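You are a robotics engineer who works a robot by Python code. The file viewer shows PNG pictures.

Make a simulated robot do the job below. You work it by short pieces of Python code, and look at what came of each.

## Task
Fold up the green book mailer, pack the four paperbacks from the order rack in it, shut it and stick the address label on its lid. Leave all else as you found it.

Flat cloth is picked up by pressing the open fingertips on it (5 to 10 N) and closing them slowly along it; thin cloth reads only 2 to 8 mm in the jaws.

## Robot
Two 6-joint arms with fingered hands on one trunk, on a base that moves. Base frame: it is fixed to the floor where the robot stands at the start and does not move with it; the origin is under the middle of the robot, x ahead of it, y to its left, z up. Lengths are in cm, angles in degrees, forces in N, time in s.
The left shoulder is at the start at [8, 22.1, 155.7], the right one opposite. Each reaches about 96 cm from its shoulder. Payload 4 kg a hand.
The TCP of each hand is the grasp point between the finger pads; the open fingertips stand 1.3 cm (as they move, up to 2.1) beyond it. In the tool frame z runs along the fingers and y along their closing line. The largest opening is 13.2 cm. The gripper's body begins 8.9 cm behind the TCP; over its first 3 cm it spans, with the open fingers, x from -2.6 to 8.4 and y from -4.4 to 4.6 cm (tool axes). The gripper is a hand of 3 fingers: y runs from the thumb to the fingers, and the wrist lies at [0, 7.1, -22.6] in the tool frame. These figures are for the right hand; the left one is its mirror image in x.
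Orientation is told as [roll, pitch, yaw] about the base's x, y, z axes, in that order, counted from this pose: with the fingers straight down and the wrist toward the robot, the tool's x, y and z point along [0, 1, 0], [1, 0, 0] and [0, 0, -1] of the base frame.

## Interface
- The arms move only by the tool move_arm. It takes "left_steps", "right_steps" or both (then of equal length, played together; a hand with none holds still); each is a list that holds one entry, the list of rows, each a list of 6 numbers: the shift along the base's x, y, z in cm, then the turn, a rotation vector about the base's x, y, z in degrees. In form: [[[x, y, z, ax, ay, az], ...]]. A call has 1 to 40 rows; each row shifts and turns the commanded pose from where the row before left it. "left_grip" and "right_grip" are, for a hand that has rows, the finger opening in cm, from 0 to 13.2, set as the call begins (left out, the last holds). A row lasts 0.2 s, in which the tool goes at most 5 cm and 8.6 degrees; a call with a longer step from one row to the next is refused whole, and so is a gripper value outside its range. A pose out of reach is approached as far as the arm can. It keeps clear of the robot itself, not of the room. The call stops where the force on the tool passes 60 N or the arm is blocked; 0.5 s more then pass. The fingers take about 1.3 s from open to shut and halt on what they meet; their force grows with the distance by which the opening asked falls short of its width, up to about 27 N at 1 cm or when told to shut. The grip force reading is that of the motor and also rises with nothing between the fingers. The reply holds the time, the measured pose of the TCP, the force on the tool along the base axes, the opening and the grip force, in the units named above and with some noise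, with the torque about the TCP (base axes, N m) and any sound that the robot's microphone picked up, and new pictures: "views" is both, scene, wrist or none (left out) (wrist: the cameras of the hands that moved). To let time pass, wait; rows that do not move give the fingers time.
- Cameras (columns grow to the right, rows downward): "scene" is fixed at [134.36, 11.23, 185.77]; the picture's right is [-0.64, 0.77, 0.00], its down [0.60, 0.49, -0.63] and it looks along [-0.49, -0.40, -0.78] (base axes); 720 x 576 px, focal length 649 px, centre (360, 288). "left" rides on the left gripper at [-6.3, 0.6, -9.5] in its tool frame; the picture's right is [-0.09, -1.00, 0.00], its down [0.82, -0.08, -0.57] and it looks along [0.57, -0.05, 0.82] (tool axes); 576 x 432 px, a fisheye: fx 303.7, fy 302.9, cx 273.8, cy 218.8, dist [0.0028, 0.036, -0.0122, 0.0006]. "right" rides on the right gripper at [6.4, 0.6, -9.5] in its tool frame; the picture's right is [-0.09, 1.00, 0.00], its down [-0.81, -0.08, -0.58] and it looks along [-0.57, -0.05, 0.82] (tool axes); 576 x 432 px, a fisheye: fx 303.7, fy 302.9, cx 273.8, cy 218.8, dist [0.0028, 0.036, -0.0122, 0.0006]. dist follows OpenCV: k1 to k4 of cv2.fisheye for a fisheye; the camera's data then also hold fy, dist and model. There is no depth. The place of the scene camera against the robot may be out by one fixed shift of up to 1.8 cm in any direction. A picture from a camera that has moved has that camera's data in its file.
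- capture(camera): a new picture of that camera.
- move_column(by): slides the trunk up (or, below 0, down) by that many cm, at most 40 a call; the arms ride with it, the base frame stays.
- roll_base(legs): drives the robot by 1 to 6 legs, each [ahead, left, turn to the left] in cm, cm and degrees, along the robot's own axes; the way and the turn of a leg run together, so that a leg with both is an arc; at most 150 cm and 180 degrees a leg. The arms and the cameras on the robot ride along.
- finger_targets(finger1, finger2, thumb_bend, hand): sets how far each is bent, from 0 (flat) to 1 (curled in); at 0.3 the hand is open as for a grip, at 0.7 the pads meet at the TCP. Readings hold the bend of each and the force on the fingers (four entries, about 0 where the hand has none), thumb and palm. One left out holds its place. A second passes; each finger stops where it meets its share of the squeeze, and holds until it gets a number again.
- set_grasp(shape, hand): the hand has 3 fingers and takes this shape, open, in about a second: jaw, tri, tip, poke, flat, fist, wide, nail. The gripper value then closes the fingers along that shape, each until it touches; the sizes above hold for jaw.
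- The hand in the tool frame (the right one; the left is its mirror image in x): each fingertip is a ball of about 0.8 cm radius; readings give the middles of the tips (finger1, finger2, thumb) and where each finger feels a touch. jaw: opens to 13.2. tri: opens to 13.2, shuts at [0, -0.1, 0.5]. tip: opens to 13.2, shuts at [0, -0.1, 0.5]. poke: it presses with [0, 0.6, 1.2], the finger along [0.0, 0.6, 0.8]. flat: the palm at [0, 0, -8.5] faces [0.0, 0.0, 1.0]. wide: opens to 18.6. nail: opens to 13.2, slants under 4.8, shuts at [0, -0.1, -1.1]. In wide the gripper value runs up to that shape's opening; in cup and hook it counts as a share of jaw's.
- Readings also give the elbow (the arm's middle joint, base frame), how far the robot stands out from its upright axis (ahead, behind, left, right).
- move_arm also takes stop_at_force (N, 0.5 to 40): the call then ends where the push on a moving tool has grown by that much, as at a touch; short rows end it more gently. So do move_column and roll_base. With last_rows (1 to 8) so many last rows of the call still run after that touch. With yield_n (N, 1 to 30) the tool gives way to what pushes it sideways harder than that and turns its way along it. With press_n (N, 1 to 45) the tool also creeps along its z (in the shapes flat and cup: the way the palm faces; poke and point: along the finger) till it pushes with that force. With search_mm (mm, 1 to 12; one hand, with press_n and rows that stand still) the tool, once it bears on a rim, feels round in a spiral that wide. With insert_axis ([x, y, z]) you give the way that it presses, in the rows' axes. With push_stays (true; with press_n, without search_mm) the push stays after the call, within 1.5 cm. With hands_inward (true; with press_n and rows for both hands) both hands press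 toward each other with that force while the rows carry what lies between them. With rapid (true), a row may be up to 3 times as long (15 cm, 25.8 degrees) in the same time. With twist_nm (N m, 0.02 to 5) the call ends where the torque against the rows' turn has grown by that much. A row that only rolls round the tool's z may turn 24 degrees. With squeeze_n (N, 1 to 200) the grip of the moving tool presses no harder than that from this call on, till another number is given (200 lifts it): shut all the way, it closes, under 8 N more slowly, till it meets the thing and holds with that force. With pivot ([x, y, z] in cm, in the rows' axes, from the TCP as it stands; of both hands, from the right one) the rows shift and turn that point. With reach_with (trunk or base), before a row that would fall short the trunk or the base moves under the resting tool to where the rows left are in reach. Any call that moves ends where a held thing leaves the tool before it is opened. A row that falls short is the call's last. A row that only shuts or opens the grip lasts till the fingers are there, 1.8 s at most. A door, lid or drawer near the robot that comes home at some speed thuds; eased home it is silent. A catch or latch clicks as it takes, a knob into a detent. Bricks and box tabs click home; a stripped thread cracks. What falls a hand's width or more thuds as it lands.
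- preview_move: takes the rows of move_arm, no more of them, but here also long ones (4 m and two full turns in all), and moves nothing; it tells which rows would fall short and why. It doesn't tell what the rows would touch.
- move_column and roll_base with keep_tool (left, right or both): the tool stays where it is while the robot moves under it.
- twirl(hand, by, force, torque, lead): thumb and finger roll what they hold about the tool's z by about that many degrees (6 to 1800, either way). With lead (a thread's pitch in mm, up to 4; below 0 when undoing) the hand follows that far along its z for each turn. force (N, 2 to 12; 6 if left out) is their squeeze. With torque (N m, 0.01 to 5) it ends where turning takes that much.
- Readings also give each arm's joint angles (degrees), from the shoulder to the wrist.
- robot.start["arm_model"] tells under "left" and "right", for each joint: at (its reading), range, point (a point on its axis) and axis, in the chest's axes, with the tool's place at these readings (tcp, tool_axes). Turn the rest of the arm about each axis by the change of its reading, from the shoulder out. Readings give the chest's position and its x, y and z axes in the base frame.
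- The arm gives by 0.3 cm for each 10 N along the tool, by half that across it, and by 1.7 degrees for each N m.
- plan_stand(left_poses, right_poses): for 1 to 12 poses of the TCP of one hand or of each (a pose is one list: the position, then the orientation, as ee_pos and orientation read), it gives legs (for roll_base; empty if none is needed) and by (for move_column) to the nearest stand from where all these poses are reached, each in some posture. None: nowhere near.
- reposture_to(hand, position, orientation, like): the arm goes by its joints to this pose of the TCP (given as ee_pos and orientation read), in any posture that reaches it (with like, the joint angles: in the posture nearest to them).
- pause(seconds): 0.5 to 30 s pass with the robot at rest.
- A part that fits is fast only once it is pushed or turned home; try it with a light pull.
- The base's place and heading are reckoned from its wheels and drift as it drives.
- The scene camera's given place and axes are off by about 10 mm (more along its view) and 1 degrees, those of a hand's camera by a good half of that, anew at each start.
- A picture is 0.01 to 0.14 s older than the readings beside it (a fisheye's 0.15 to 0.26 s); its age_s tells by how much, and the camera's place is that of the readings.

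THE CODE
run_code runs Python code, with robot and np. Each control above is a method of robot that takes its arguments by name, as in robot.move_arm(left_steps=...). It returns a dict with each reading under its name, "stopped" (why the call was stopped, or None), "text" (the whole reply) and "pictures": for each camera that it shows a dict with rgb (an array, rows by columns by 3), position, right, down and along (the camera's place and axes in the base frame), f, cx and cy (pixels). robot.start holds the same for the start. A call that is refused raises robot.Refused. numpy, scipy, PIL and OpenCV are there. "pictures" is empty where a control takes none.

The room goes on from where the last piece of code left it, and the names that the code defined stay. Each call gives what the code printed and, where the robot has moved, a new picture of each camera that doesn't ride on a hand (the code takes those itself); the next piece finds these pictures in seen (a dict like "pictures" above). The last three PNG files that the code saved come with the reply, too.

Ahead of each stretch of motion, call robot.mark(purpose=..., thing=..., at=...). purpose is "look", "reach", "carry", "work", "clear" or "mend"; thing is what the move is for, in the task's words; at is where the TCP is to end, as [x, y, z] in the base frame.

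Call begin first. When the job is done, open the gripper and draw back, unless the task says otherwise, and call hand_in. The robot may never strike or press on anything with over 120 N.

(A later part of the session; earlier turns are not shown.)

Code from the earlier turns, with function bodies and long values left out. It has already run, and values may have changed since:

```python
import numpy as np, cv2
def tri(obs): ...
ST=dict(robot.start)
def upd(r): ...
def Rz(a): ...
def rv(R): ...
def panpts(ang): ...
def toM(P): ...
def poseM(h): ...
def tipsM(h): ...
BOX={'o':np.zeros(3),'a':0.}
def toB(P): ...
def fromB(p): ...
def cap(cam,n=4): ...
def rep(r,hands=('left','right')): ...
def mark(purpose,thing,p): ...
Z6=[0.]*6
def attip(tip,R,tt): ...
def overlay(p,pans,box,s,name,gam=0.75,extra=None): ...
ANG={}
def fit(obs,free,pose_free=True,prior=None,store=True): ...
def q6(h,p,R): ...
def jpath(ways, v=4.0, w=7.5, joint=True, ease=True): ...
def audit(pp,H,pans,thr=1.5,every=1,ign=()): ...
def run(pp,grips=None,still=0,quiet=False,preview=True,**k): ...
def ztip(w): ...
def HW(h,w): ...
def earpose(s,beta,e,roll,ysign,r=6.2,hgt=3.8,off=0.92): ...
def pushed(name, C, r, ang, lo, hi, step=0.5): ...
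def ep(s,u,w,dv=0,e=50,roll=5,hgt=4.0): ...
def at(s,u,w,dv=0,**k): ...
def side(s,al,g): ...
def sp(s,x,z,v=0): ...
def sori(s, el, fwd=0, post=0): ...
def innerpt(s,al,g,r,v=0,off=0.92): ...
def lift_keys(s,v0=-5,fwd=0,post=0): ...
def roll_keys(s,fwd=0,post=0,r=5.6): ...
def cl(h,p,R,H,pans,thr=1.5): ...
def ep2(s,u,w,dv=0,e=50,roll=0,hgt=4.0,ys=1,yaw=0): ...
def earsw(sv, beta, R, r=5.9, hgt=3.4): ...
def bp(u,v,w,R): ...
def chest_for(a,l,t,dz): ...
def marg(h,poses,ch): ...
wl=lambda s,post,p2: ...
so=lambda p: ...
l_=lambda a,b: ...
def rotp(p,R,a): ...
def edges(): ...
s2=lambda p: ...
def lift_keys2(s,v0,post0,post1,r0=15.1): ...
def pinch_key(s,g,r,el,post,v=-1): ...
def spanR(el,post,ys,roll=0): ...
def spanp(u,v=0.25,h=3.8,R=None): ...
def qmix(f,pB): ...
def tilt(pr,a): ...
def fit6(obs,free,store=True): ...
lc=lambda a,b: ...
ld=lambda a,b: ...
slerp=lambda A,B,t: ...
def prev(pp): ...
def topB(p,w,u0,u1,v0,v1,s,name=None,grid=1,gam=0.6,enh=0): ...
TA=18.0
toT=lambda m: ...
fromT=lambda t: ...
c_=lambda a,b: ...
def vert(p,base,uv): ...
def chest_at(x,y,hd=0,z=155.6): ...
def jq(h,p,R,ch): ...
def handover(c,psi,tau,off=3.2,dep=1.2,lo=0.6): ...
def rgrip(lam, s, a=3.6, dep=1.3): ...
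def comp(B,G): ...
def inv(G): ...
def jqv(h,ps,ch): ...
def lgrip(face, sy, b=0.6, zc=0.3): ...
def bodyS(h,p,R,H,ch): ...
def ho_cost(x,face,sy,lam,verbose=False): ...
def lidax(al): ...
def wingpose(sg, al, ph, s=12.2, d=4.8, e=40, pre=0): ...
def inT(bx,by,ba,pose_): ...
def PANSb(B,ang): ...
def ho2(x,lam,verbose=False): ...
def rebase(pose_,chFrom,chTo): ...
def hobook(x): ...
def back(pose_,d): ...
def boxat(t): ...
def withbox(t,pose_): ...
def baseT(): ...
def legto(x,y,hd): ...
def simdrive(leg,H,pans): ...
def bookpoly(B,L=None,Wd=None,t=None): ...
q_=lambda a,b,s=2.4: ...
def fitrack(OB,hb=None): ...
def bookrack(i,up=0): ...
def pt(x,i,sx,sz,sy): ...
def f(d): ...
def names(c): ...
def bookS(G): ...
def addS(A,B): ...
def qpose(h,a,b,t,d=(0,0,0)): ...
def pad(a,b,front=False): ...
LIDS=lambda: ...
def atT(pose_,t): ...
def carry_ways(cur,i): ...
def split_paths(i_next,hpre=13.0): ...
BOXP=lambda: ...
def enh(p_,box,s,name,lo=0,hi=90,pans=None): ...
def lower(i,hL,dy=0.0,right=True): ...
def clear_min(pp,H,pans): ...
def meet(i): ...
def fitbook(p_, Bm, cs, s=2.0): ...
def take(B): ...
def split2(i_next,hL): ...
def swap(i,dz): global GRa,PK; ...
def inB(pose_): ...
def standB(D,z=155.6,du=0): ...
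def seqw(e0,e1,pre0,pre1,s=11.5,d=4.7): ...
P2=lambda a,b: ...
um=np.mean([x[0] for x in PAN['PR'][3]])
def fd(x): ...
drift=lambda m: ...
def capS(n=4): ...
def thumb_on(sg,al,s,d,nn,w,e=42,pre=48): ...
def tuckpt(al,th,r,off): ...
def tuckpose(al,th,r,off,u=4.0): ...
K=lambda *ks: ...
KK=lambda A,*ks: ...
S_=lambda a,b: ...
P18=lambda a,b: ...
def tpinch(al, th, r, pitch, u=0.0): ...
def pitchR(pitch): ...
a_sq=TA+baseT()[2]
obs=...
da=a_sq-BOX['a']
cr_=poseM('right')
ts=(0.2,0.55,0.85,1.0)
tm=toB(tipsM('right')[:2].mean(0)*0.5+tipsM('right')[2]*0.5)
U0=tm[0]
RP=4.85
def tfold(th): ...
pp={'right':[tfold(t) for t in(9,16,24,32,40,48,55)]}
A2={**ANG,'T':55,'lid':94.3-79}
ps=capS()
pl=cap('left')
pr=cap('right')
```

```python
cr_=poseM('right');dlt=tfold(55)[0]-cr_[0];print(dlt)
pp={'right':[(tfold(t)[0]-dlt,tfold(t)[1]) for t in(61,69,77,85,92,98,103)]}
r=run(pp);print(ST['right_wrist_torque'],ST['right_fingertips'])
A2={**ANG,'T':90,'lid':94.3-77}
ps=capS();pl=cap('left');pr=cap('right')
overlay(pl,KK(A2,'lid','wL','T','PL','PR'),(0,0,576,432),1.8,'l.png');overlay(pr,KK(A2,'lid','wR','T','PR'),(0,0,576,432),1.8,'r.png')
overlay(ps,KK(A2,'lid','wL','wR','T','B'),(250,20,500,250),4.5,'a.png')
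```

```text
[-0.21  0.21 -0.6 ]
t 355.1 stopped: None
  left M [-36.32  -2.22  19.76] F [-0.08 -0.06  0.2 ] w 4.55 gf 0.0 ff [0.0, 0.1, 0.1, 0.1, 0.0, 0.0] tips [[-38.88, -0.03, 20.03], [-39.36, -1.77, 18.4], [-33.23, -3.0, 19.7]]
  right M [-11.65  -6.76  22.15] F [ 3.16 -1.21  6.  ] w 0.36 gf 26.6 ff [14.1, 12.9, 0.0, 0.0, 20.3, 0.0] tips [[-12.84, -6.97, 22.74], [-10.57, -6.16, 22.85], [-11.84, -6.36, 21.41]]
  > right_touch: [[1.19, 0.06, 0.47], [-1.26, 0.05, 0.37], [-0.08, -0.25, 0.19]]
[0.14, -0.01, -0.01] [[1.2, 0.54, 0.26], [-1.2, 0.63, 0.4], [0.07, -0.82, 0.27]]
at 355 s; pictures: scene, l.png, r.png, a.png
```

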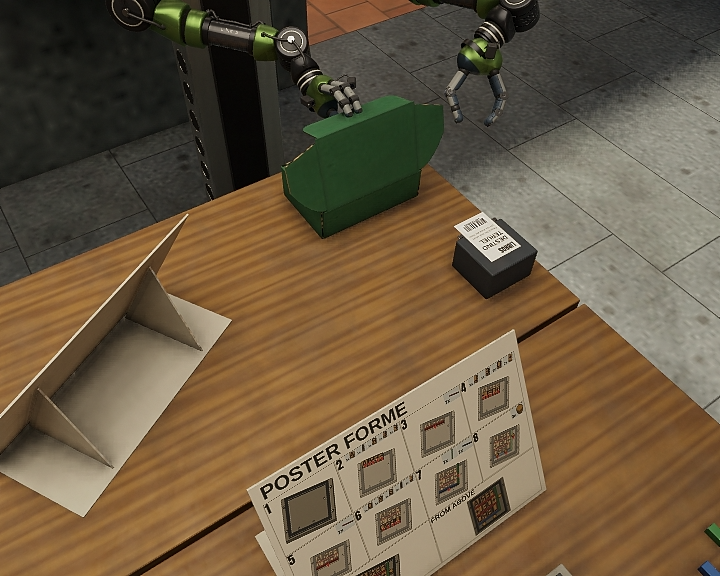

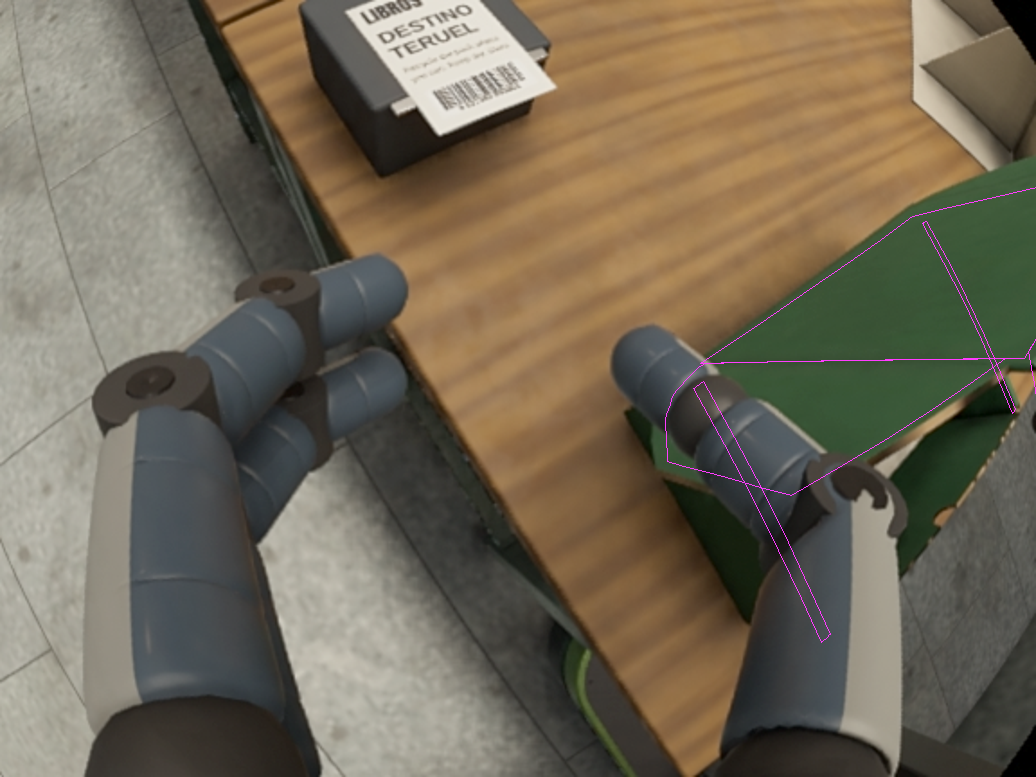

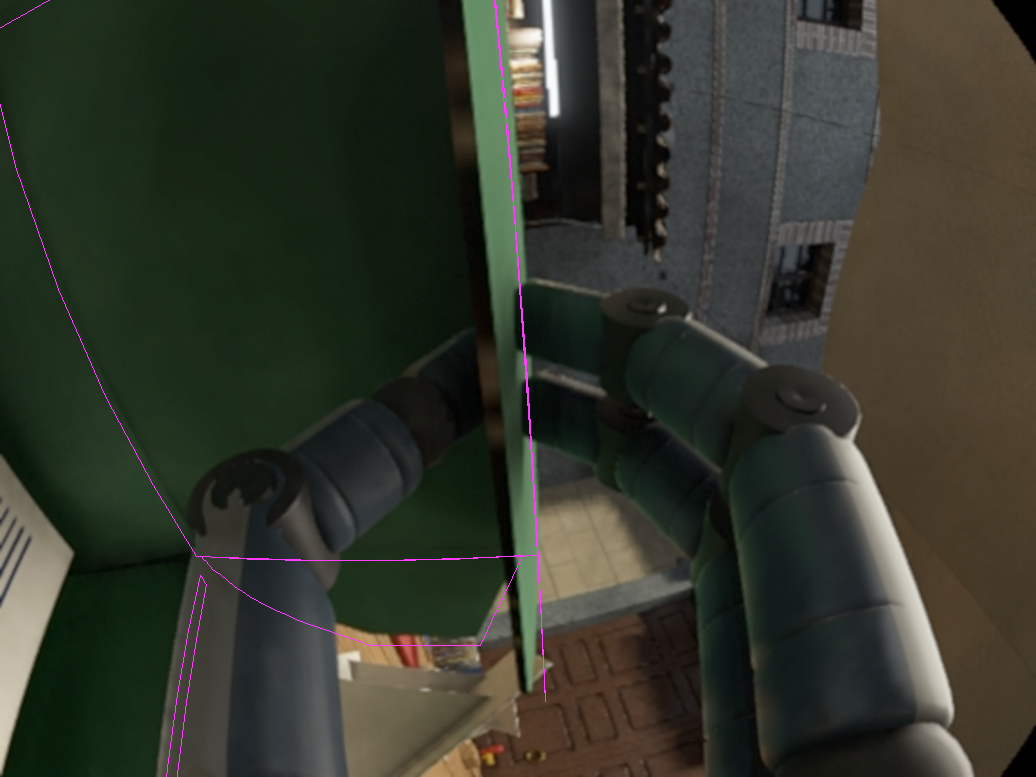

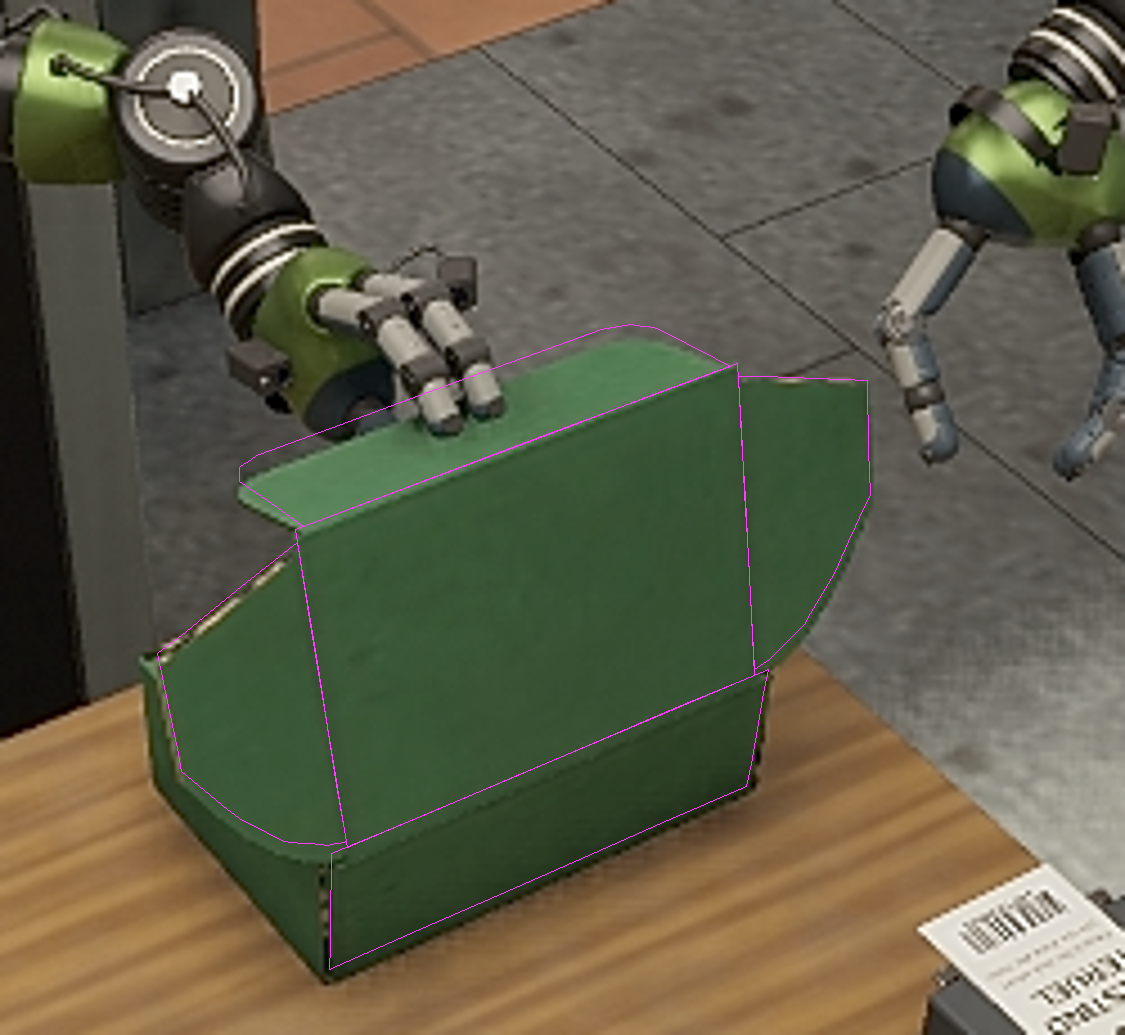

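```python
ANG['lid']=94.3-79;ANG['T']=65;BOX['o']=fromB((0.05,0.15,0))
def wpose(sg,al,ph,s,d,e,pre,dn=0.0):
    p_,R_=wingpose(sg,al,ph,s,d,e,pre);return inB((p_+dn*lidax(al)[1],R_))
E0=46
hR=wpose(1,79,0,11.8,11.4,E0,45);hL=wpose(-1,79,0,11.8,11.4,E0,45)
print(q6('right',*hR).round(),q6('left',*hL).round(),q6('right',*wpose(1,79,0,11,4.8,E0,45)).round(),q6('left',*wpose(-1,79,0,11,4.8,E0,45)).round())
cr_=poseM('right');cl_=poseM('left');Rb=Rz(BOX['a'])
w1=(cr_[0]+Rb@np.array([0,-1.0,1.2]),cr_[1]);w2=(cr_[0]+Rb@np.array([1.5,-6.0,1.8]),cr_[1])
m=qpose('right',w2,hR,0.55);print(toB(m[0]));m=(fromB((17,-4.5,22.5)),m[1])
ppr=[cr_]+jpath({'right':[w1,w2,m,hR]},v=[1.0,2,3.2,3.0],w=7)['right']
ppl=jpath({'left':[(fromB((-23.5,8,19.8)),slerp(cl_[1],hL[1],0.6)),hL]},v=1.0,w=2)['left']
print(len(ppl),len(ppr));ppl=[cl_]*(len(ppr)-len(ppl))+ppl;pp={'left':ppl,'right':ppr}
audit(pp,{'left':HW('left',4.5),'right':HW('right',6.0)},BOXP(),2);print(prev(pp))
```

```text
[  21.    9.   90.   57. -111.   17.] [  23.   11.   88.   57. -112.   16.] [  13.    6.   92.   57. -103.   22.] [  15.    7.   91.   57. -106.   20.]
[17.35  1.15  8.48]
10 26
left 26 rows ok True qmin [  20.   11.   77.   57. -112.   16.] qmax [  23.   19.   88.   60. -107.   33.]
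right 26 rows ok True qmin [ -54.  -18.   90.  -59. -111.   17.] qmax [ 21.   9. 124.  57. -48.  75.]
  0  L{'wL': 1.8} R{'T': 0.1}
  1  L{'wL': 1.8} R{'T': 0.6}
  2  L{'wL': 1.8} R{'T': 1.1}
  3  L{'wL': 1.8} R{'T': 1.2}
  4  L{'wL': 1.8}
  5  L{'wL': 1.8}
  6  L{'wL': 1.8}
  7  L{'wL': 1.8}
  8  L{'wL': 1.8}
  9  L{'wL': 1.8}
  10  L{'wL': 1.8}
  11  L{'wL': 1.8}
  12  L{'wL': 1.8}
  13  L{'wL': 1.8}
  14  L{'wL': 1.8}
  15  L{'wL': 1.8}
  16  L{'wL': 1.7}
  17  L{'wL': 1.6}
  18  L{'wL': 1.7}
  19  L{'wL': 1.7}
  20  L{'wL': 1.6}
  21  L{'wL': 1.6} R{'wR': 1.3}
  22  L{'wL': 1.6} R{'wR': 1.2}
  23  L{'wL': 1.8}
  24  L{'wL': 2.0}
every row is in reach
at 355 s; pictures: scene
```

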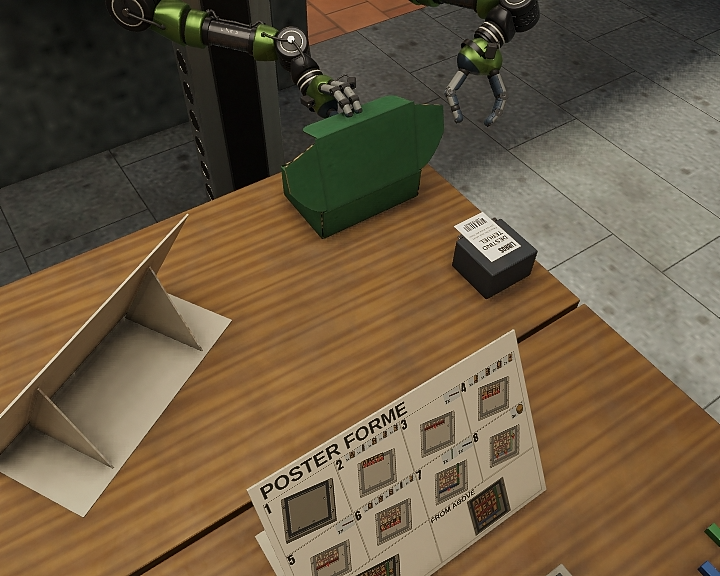

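```python
pp={'right':[cr_]+jpath({'right':[w1,w2]},v=[1.0,2],w=7)['right']}
mark('clear','mailer',w2[0])
r=run(pp,grips={'right':6.2})
ps=capS();pl=cap('left');pr=cap('right')
overlay(pl,K('lid','wL','T','PL','PR'),(0,0,576,432),1.8,'l.png');overlay(pr,K('lid','wR','wL','T','PR'),(0,0,576,432),1.8,'r.png')
overlay(ps,K('lid','wL','wR','T','B'),(250,20,500,250),4.5,'a.png')
```

```text
t 359.1 stopped: None
  left M [-36.4   -2.06  19.95] F [-0.22 -0.03  0.8 ] w 4.55 gf 0.0 ff [0.0, 0.1, 0.0, 0.0, 0.0, 0.0] tips [[-38.97, 0.12, 20.22], [-39.45, -1.61, 18.59], [-33.32, -2.84, 19.89]]
  right M [ -8.71 -12.04  23.54] F [-0.49  0.88 -0.6 ] w 6.15 gf 0.1 ff [0.0, 0.0, 0.0, 0.0, 0.1, 0.1] tips [[-9.81, -12.73, 27.48], [-7.5, -11.99, 27.5], [-9.03, -10.81, 19.73]]
at 359 s; pictures: scene, l.png, r.png, a.png
```

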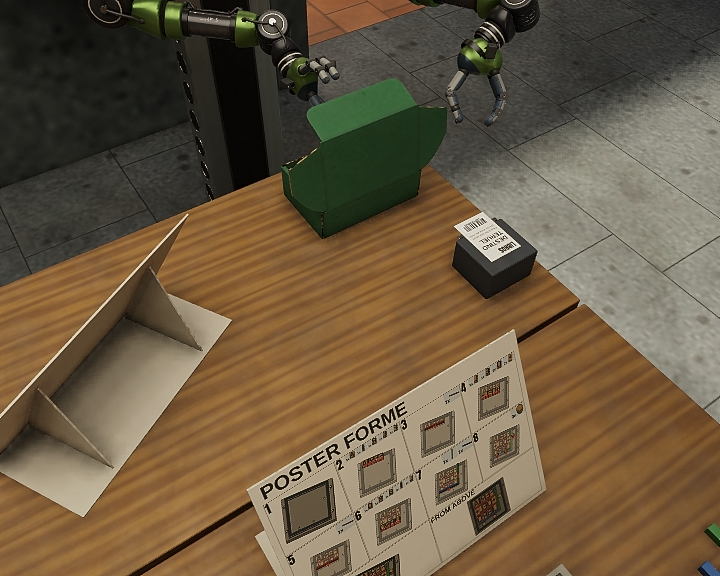

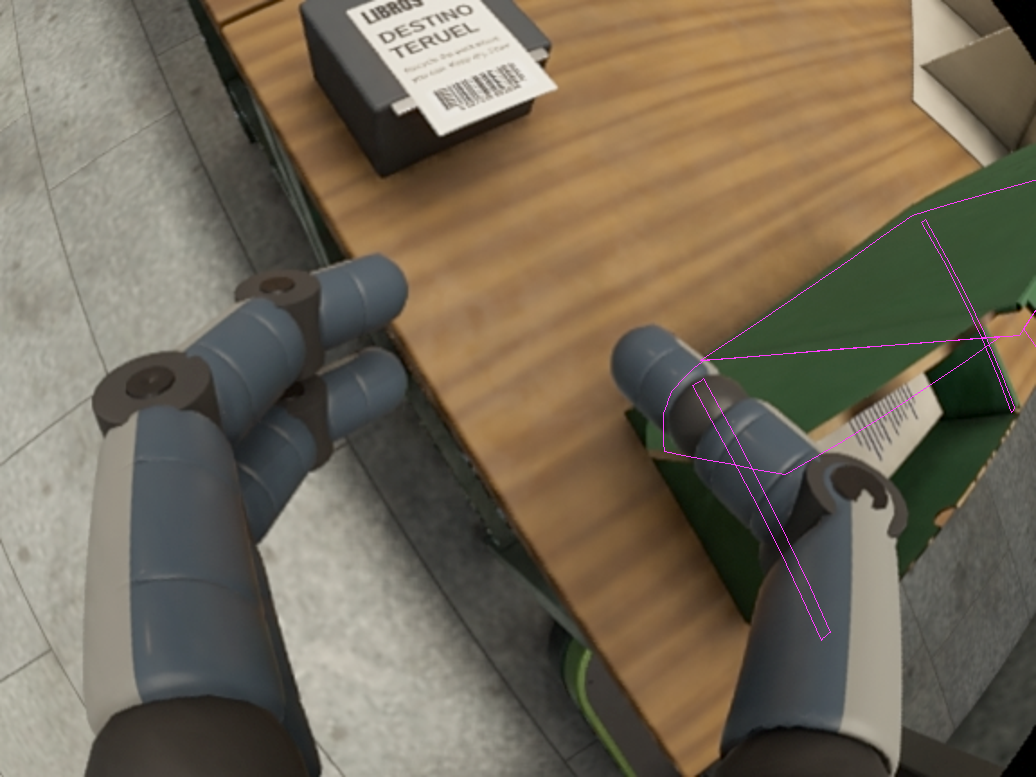

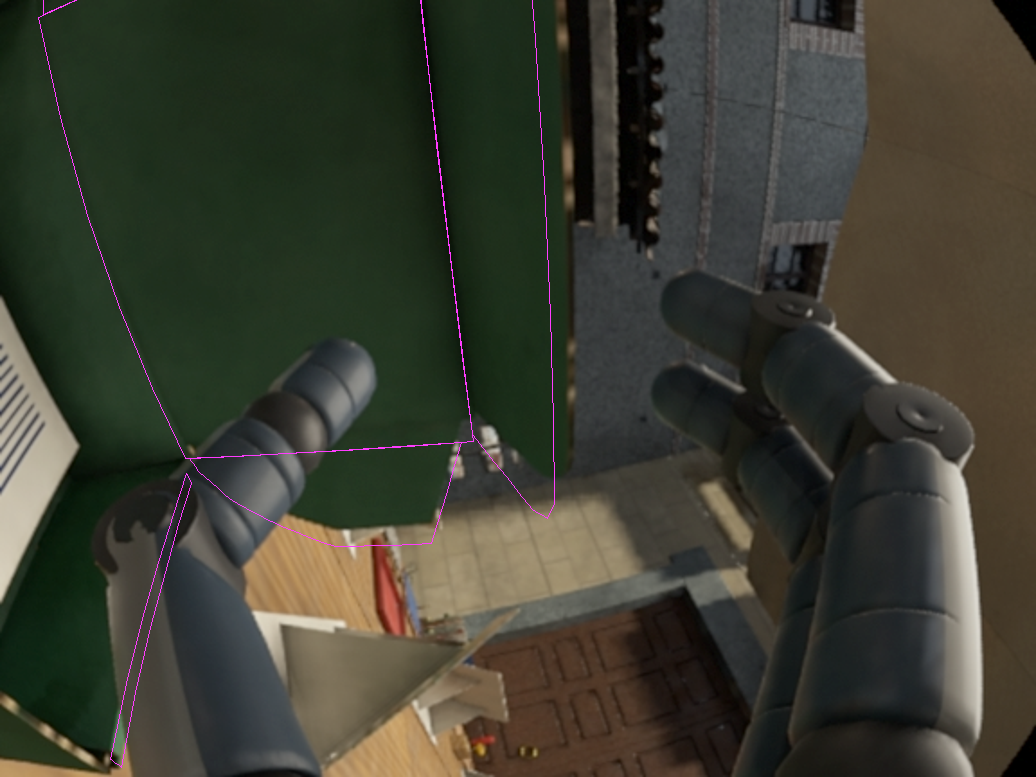

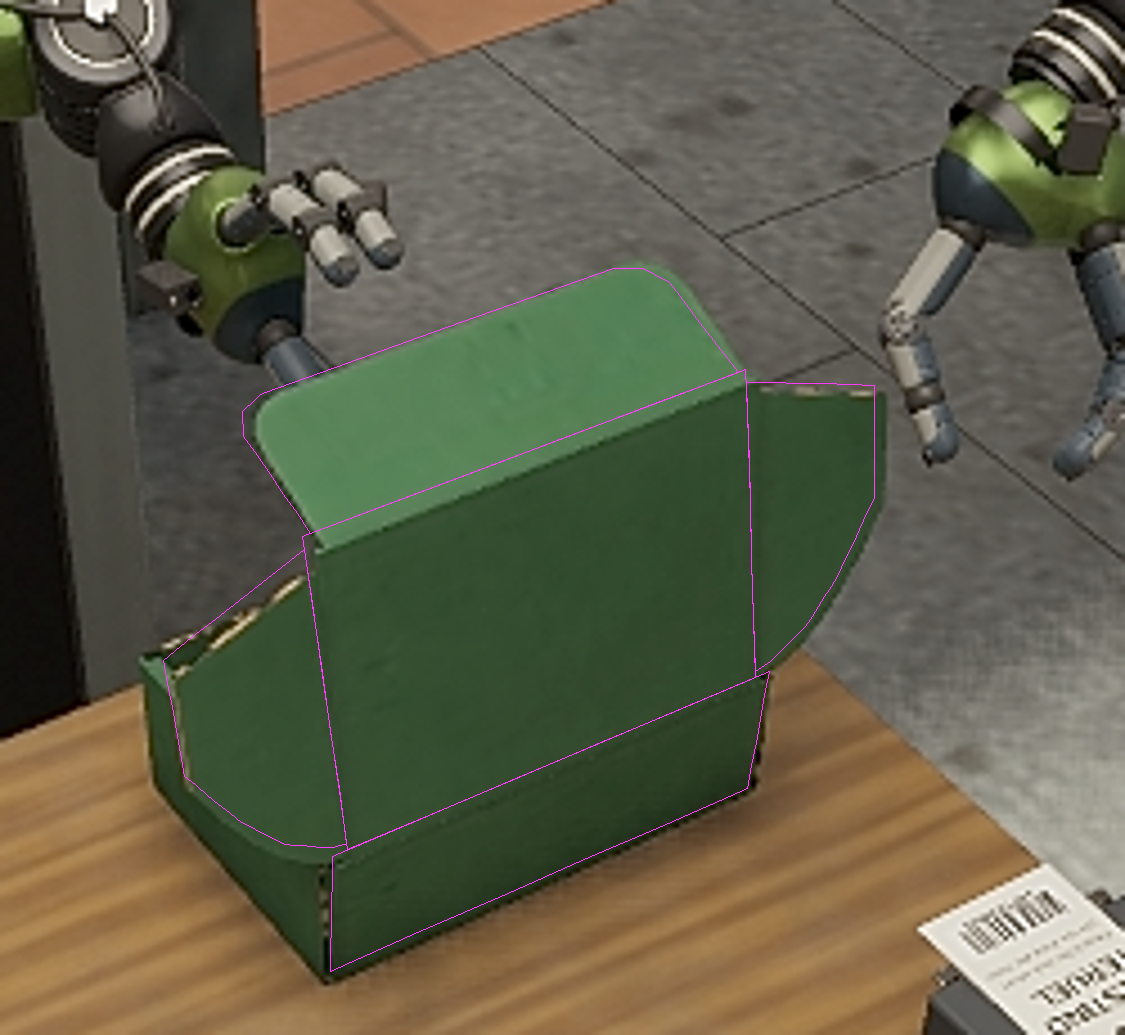

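```python
ANG['lid']=94.3-82.5;ANG['T']=63
hR=wpose(1,82.5,0,11.8,11.2,E0,46);hL=wpose(-1,82.5,0,11.8,11.2,E0,46)
cr_=poseM('right');cl_=poseM('left')
m=qpose('right',cr_,hR,0.55);m=(fromB((17.5,-3.5,22.0)),m[1])
ppr=jpath({'right':[m,hR]},v=3.2,w=7.5)['right']
ppl=jpath({'left':[(fromB((-23.3,8.7,19.9)),slerp(cl_[1],hL[1],0.6)),hL]},v=1.0,w=2)['left']
print(len(ppl),len(ppr));ppl=[cl_]*(len(ppr)-len(ppl))+ppl;pp={'left':ppl,'right':ppr}
cm=clear_min(pp,{'left':HW('left',4.5),'right':HW('right',4.5)},BOXP());print(cm);audit(pp,{'left':HW('left',4.5),'right':HW('right',4.5)},{},0.1)
if min(v[0] for v in cm.values())>1:
    mark('reach','mailer',wpose(1,82.5,0,11,4.8,E0,45)[0])
    r=run(pp,grips={'right':4.5})
    ps=capS();pl=cap('left');pr=cap('right')
    overlay(pl,K('lid','wL','T','PL','PR'),(0,0,576,432),1.8,'l.png');overlay(pr,K('lid','wR','T','PR','PL'),(0,0,576,432),1.8,'r.png')
    overlay(ps,K('lid','wL','wR','T','B'),(250,20,500,250),4.5,'a.png')
```

```text
8 19
{('l', 'wL'): (1.4, 14), ('r', 'wR'): (0.7, 15), ('r', 'T'): (2.6, 3)}
left 19 rows ok True qmin [  20.   12.   78.   57. -113.   20.] qmax [  22.   19.   87.   60. -107.   33.]
right 19 rows ok True qmin [ -53.  -17.   88.  -57. -111.   22.] qmax [ 20.  11. 122.  57. -58.  75.]
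at 359 s; pictures: none, as the robot has not moved
```

```python
m=(fromB((19.5,-3.0,22.0)),m[1])
ppr=jpath({'right':[m,hR]},v=3.2,w=7.5)['right']
ppl=jpath({'left':[(fromB((-23.3,8.7,19.9)),slerp(cl_[1],hL[1],0.6)),hL]},v=1.0,w=2)['left']
ppl=[cl_]*(len(ppr)-len(ppl))+ppl;pp={'left':ppl,'right':ppr}
cm=clear_min(pp,{'left':HW('left',4.5),'right':HW('right',4.5)},BOXP());print(cm)
if min(v[0] for v in cm.values())>1:
    mark('reach','mailer',wpose(1,82.5,0,11,4.8,E0,45)[0])
    r=run(pp,grips={'right':4.5})
    ps=capS();pl=cap('left');pr=cap('right')
    overlay(pl,K('lid','wL','T','PL','PR'),(0,0,576,432),1.8,'l.png');overlay(pr,K('lid','wR','T','PR','PL'),(0,0,576,432),1.8,'r.png')
    overlay(ps,K('lid','wL','wR','T','B'),(250,20,500,250),4.5,'a.png')
```

```text
{('l', 'wL'): (1.4, 14), ('r', 'wR'): (1.9, 15), ('r', 'T'): (2.4, 2)}
t 364.1 stopped: None
  left M [-35.12  -6.79  19.85] F [-0.33 -0.23 -0.2 ] w 4.55 gf 0.0 ff [0.1, 0.1, 0.0, 0.0, 0.1, 0.1] tips [[-37.25, -4.3, 20.68], [-38.17, -5.7, 18.92], [-32.22, -8.0, 19.33]]
  right M [ 8.58  5.36 19.89] F [ 0.7  -0.12  0.6 ] w 4.36 gf 0.1 ff [0.0, 0.1, 0.0, 0.0, 0.0, 0.0] tips [[9.14, 8.62, 20.69], [10.51, 7.86, 18.86], [6.73, 2.98, 19.33]]
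at 364 s; pictures: scene, l.png, r.png, a.png
```

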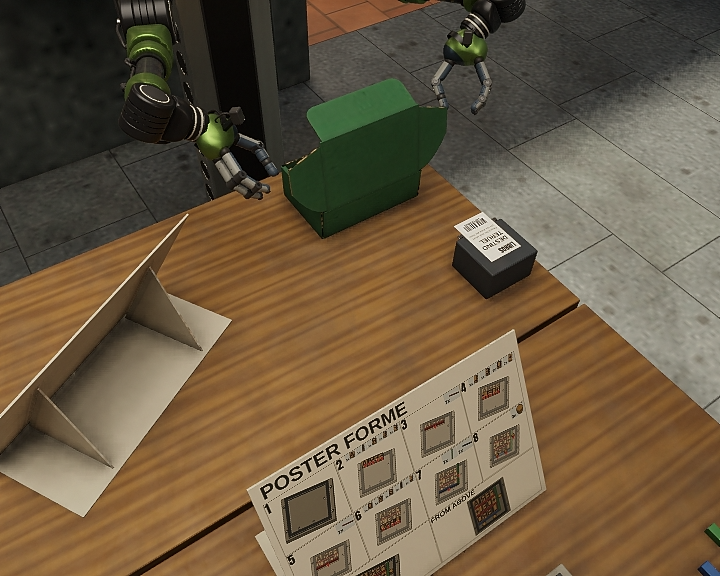

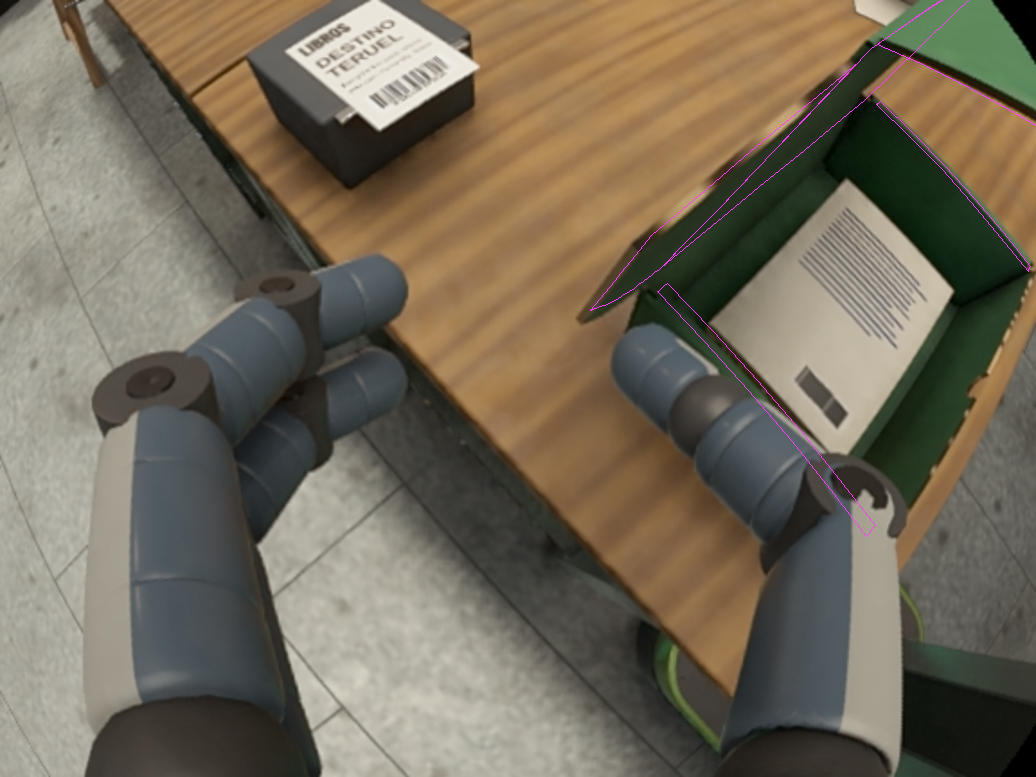

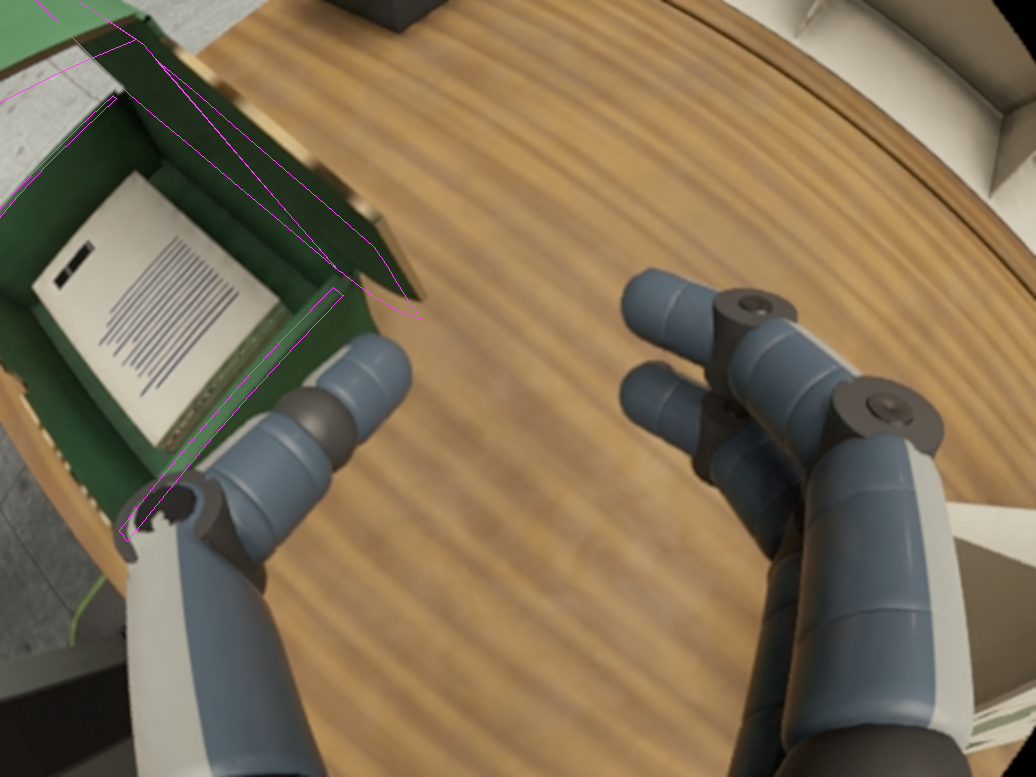

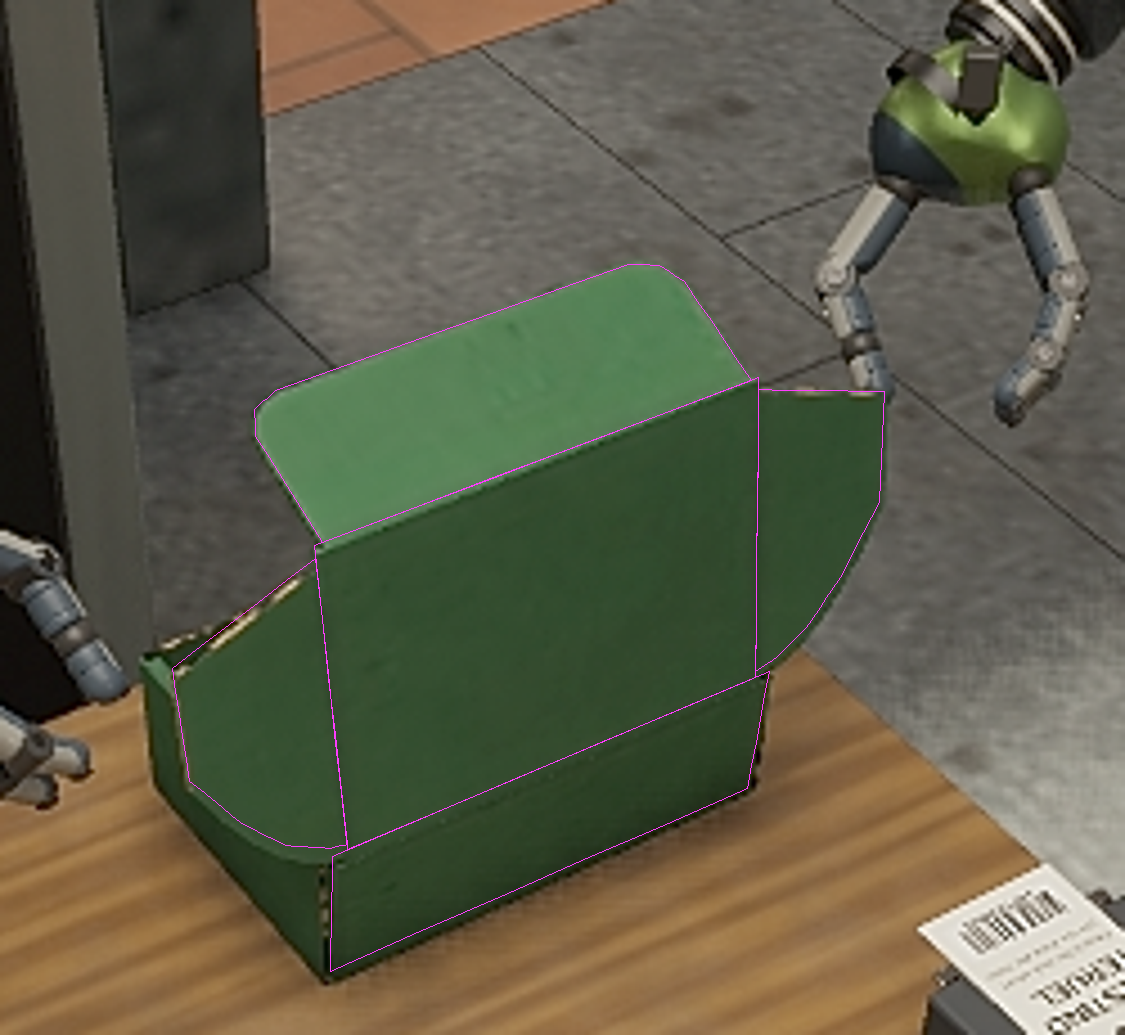

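```python
oL=[(pl,'wL',(-18.4,28.6),P18(637,241)),(pl,'wL',(-18.4,22.9),P18(581,321)),(pl,'lid',(-11.3,31.7),P18(873,43)),(pl,'PR',(um,7.8),P18(868,97)),(pl,'PR',(um,-7.8),P18(1033,264)),(pl,'wL',(-11.3,16.3),P18(650,285))]
oR=[(pr,'wR',(18.4,28.6),P18(378,215)),(pr,'wR',(18.4,22.9),P18(423,299)),(pr,'lid',(11.3,31.7),P18(143,18)),(pr,'PL',(-um,7.8),P18(117,94)),(pr,'PR',(um,7.8),P18(349,284)),(pr,'wR',(11.3,16.3),P18(355,272))]
oS=[(ps,'base',(12.6,8.1),S_(330,984)),(ps,'base',(-12.5,8.1),S_(757,790)),(ps,'base',(12.6,-8.2),S_(153,790)),(ps,'wR',(18.4,28.6),S_(174,677)),(ps,'wL',(-18.4,28.6),S_(886,395)),(ps,'wR',(18.4,22.9),S_(190,790)),(ps,'wL',(-18.4,22.9),S_(885,510)),(ps,'T',(9.0,39.15),S_(280,392)),(ps,'T',(-9.0,39.15),S_(635,263)),(ps,'lid',(11.3,31.7),S_(320,552))]
print(BOX);fit(oL,['lid'],store=False);fit(oR,['lid'],store=False);fit(oS,['lid','T'],store=False)
fit(oL+oR+oS,['lid','T','B'])
for nm,o_ in(('wR corner',[(ps,*S_(174,677)),(pr,*P18(378,215))]),('wL corner',[(ps,*S_(886,395)),(pl,*P18(637,241))]),('wR low',[(ps,*S_(190,790)),(pr,*P18(423,299))]),('wL low',[(ps,*S_(885,510)),(pl,*P18(581,321))])):
    X,e=tri(o_);print(nm,toB(toM(X)).round(2),np.round(e,2))
pn=panpts(ANG);print(pn['wR'].round(2),pn['lid'][0])
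overlay(pl,K('lid','wL','T','PL','PR'),(300,0,576,300),3,'l.png');overlay(pr,K('lid','wR','T','PR','PL'),(0,0,276,300),3,'r.png')
```

```text
{'o': array([-11.45,  -7.21,   0.03]), 'a': 15.285354777051424}
box [-11.81  -7.01  16.77] {'lid': (10.8, 1.1)} res [0.9 0.1 3.7 1.3 4.4 4.5]
box [-11.84  -6.95  15.6 ] {'lid': (11.2, 1.4)} res [1.2 0.7 2.9 0.5 3.1 5.4]
box [-11.38  -6.71  15.68] {'lid': (11.7, 1.0), 'T': (59.2, 2.0)} res [1.  0.4 1.5 0.4 0.3 0.8 0.8 0.2 0.3 0.5]
box [-11.64  -6.83  16.01] {'lid': (11.4, 3.1), 'T': (61.4, 2.3), 'B': (86.4, 2.0)} res [1.4 2.3 1.8 1.5 4.  6.8 2.5 1.5 3.  0.  1.6 4.4 0.4 1.1 2.2 1.6 1.  2.  2.  0.4 0.4 0.5]
wR corner [18.49  6.84 20.66] [0.33 0.33]
wL corner [-18.38   6.86  20.24] [0.1 0.1]
wR low [18.5   7.53 14.9 ] [0.33 0.33]
wL low [-18.53   7.58  14.27] [0.02 0.02]
[[11.3   8.47  8.28]
 [12.2   8.44  8.48]
 [14.3   8.29  9.57]
 [16.2   8.02 11.55]
 [18.4   7.58 14.82]
 [18.4   6.82 20.47]
 [11.3   6.48 22.95]] [-11.3    8.51   7.98]
at 364 s; pictures: l.png, r.png
```

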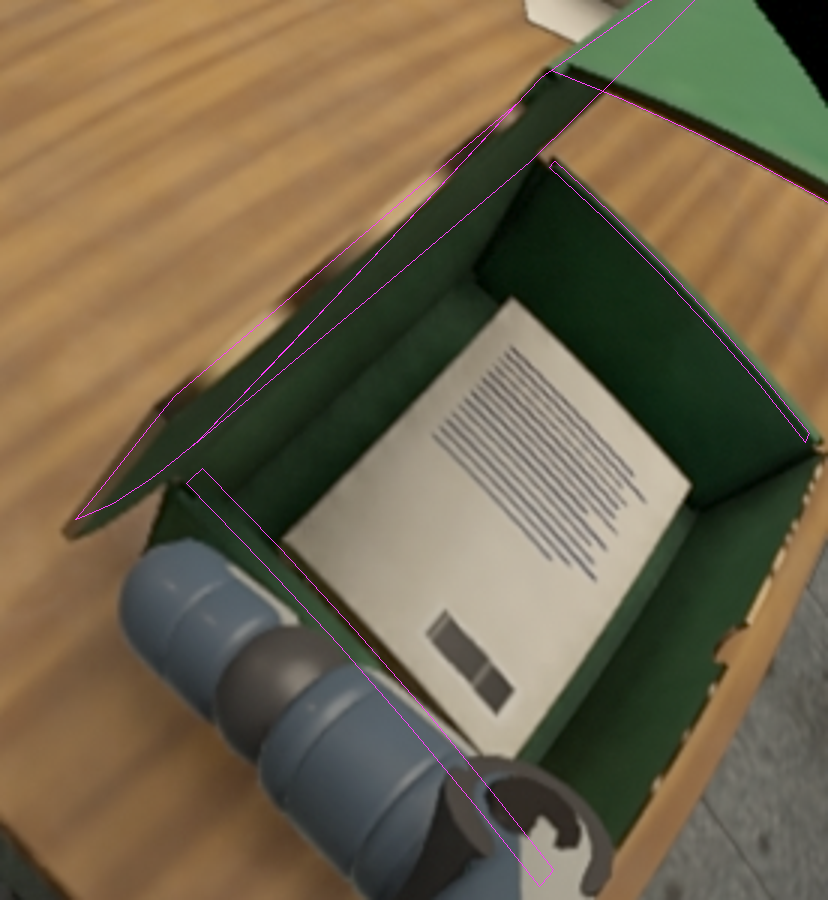

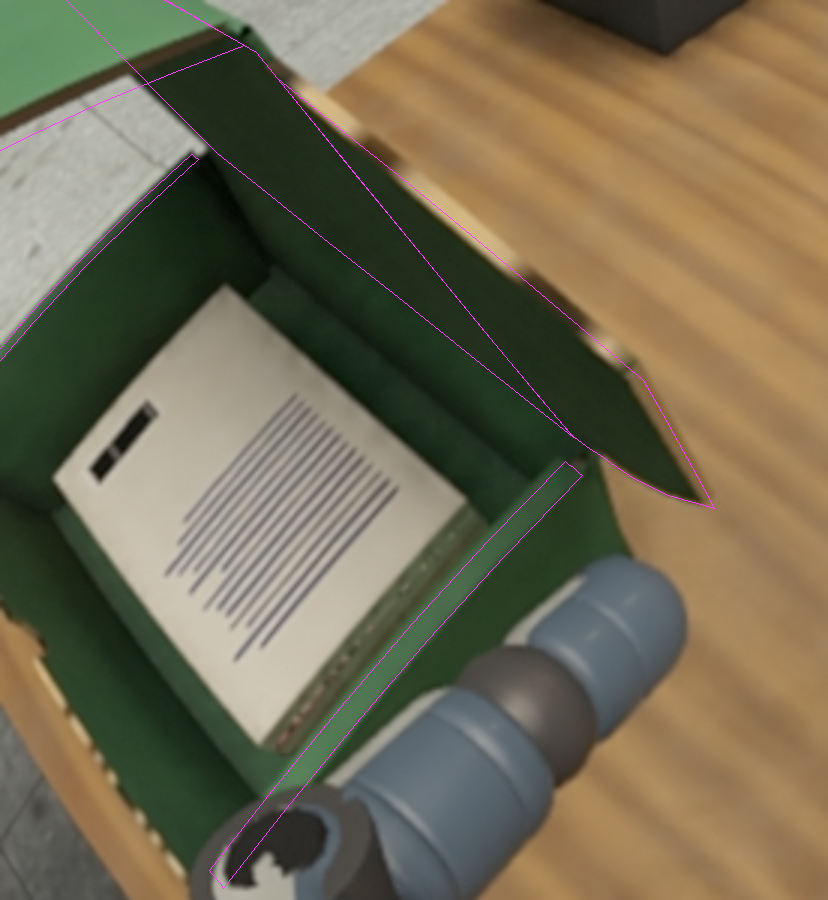

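```python
HG=np.array([0,8.5,7.98]);AL=82.3;SP,DP=11.2,4.9
tg={h:wpose(sg,AL,0,SP,DP,E0,45,dn=-0.2) for h,sg in(('left',-1),('right',1))}
pp={h:[(poseM(h)[0]+(tg[h][0]-poseM(h)[0])*t,slerp(poseM(h)[1],tg[h][1],t)) for t in(0.12,0.35,0.62,0.84,0.96,1)] for h in tg}
HH={'left':HW('left',4.5),'right':HW('right',4.5)}
cm=clear_min(pp,HH,BOXP());print(cm)
if min(v[0] for v in cm.values())>0.4:
    mark('reach','mailer',tg['right'][0])
    r=run(pp,quiet=True);print(r['stopped'],ST['left_finger forces'],ST['right_finger forces'])
    r=upd(robot.move_arm(left_steps=[[Z6]*4],right_steps=[[Z6]*4],left_grip=0,right_grip=0,squeeze_n=200));rep(r)
    for h in tg: print(h,[toB(x).round(2).tolist() for x in tipsM(h)],ST[h+'_wrist_torque'])
    ps=capS();pl=cap('left');pr=cap('right')
    overlay(pl,K('lid','wL','T','PL'),(0,0,576,432),1.8,'l.png');overlay(pr,K('lid','wR','T','PR'),(0,0,576,432),1.8,'r.png')
    overlay(ps,K('lid','wL','wR','T','B'),(250,20,500,250),4.5,'a.png')
```

```text
{('l', 'lid'): (2.4, 5), ('l', 'wL'): (1.0, 5), ('r', 'lid'): (2.4, 5), ('r', 'wR'): (1.0, 4)}
None [0.0, 0.1, 0.0, 0.0, 0.0, 0.1] [0.0, 0.0, 0.0, 0.0, 0.0, 0.0]
t 368.2 stopped: None
  left M [-29.19  -4.64  19.37] F [ 3.2   0.65 -0.5 ] w 1.09 gf 27.0 ff [8.3, 9.0, 0.1, 0.0, 18.6, 0.0] tips [[-28.68, -3.83, 20.11], [-30.32, -4.51, 18.3], [-28.1, -5.15, 19.19]]
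  right M [ 2.21  4.17 19.56] F [-2.57 -0.33  0.  ] w 0.72 gf 26.9 ff [10.8, 9.1, 0.0, 0.0, 20.2, 0.0] tips [[1.47, 4.89, 20.37], [3.25, 5.06, 18.42], [1.66, 3.47, 19.37]]
  > left_touch: [[-0.97, -0.37, 0.09], [1.31, 0.38, 0.13], [-0.31, -0.91, 0.63]]
  > right_touch: [[1.01, -0.09, 0.1], [-1.35, 0.67, 0.21], [0.24, -0.39, 0.6]]
left [[-15.55, 7.58, 20.08], [-17.32, 7.37, 18.27], [-15.36, 6.15, 19.16]] [-0.03, 0.04, -0.14]
right [[15.83, 7.65, 20.34], [17.59, 7.32, 18.39], [15.62, 6.23, 19.34]] [-0.05, 0.03, 0.12]
at 368 s; pictures: scene, l.png, r.png, a.png
```

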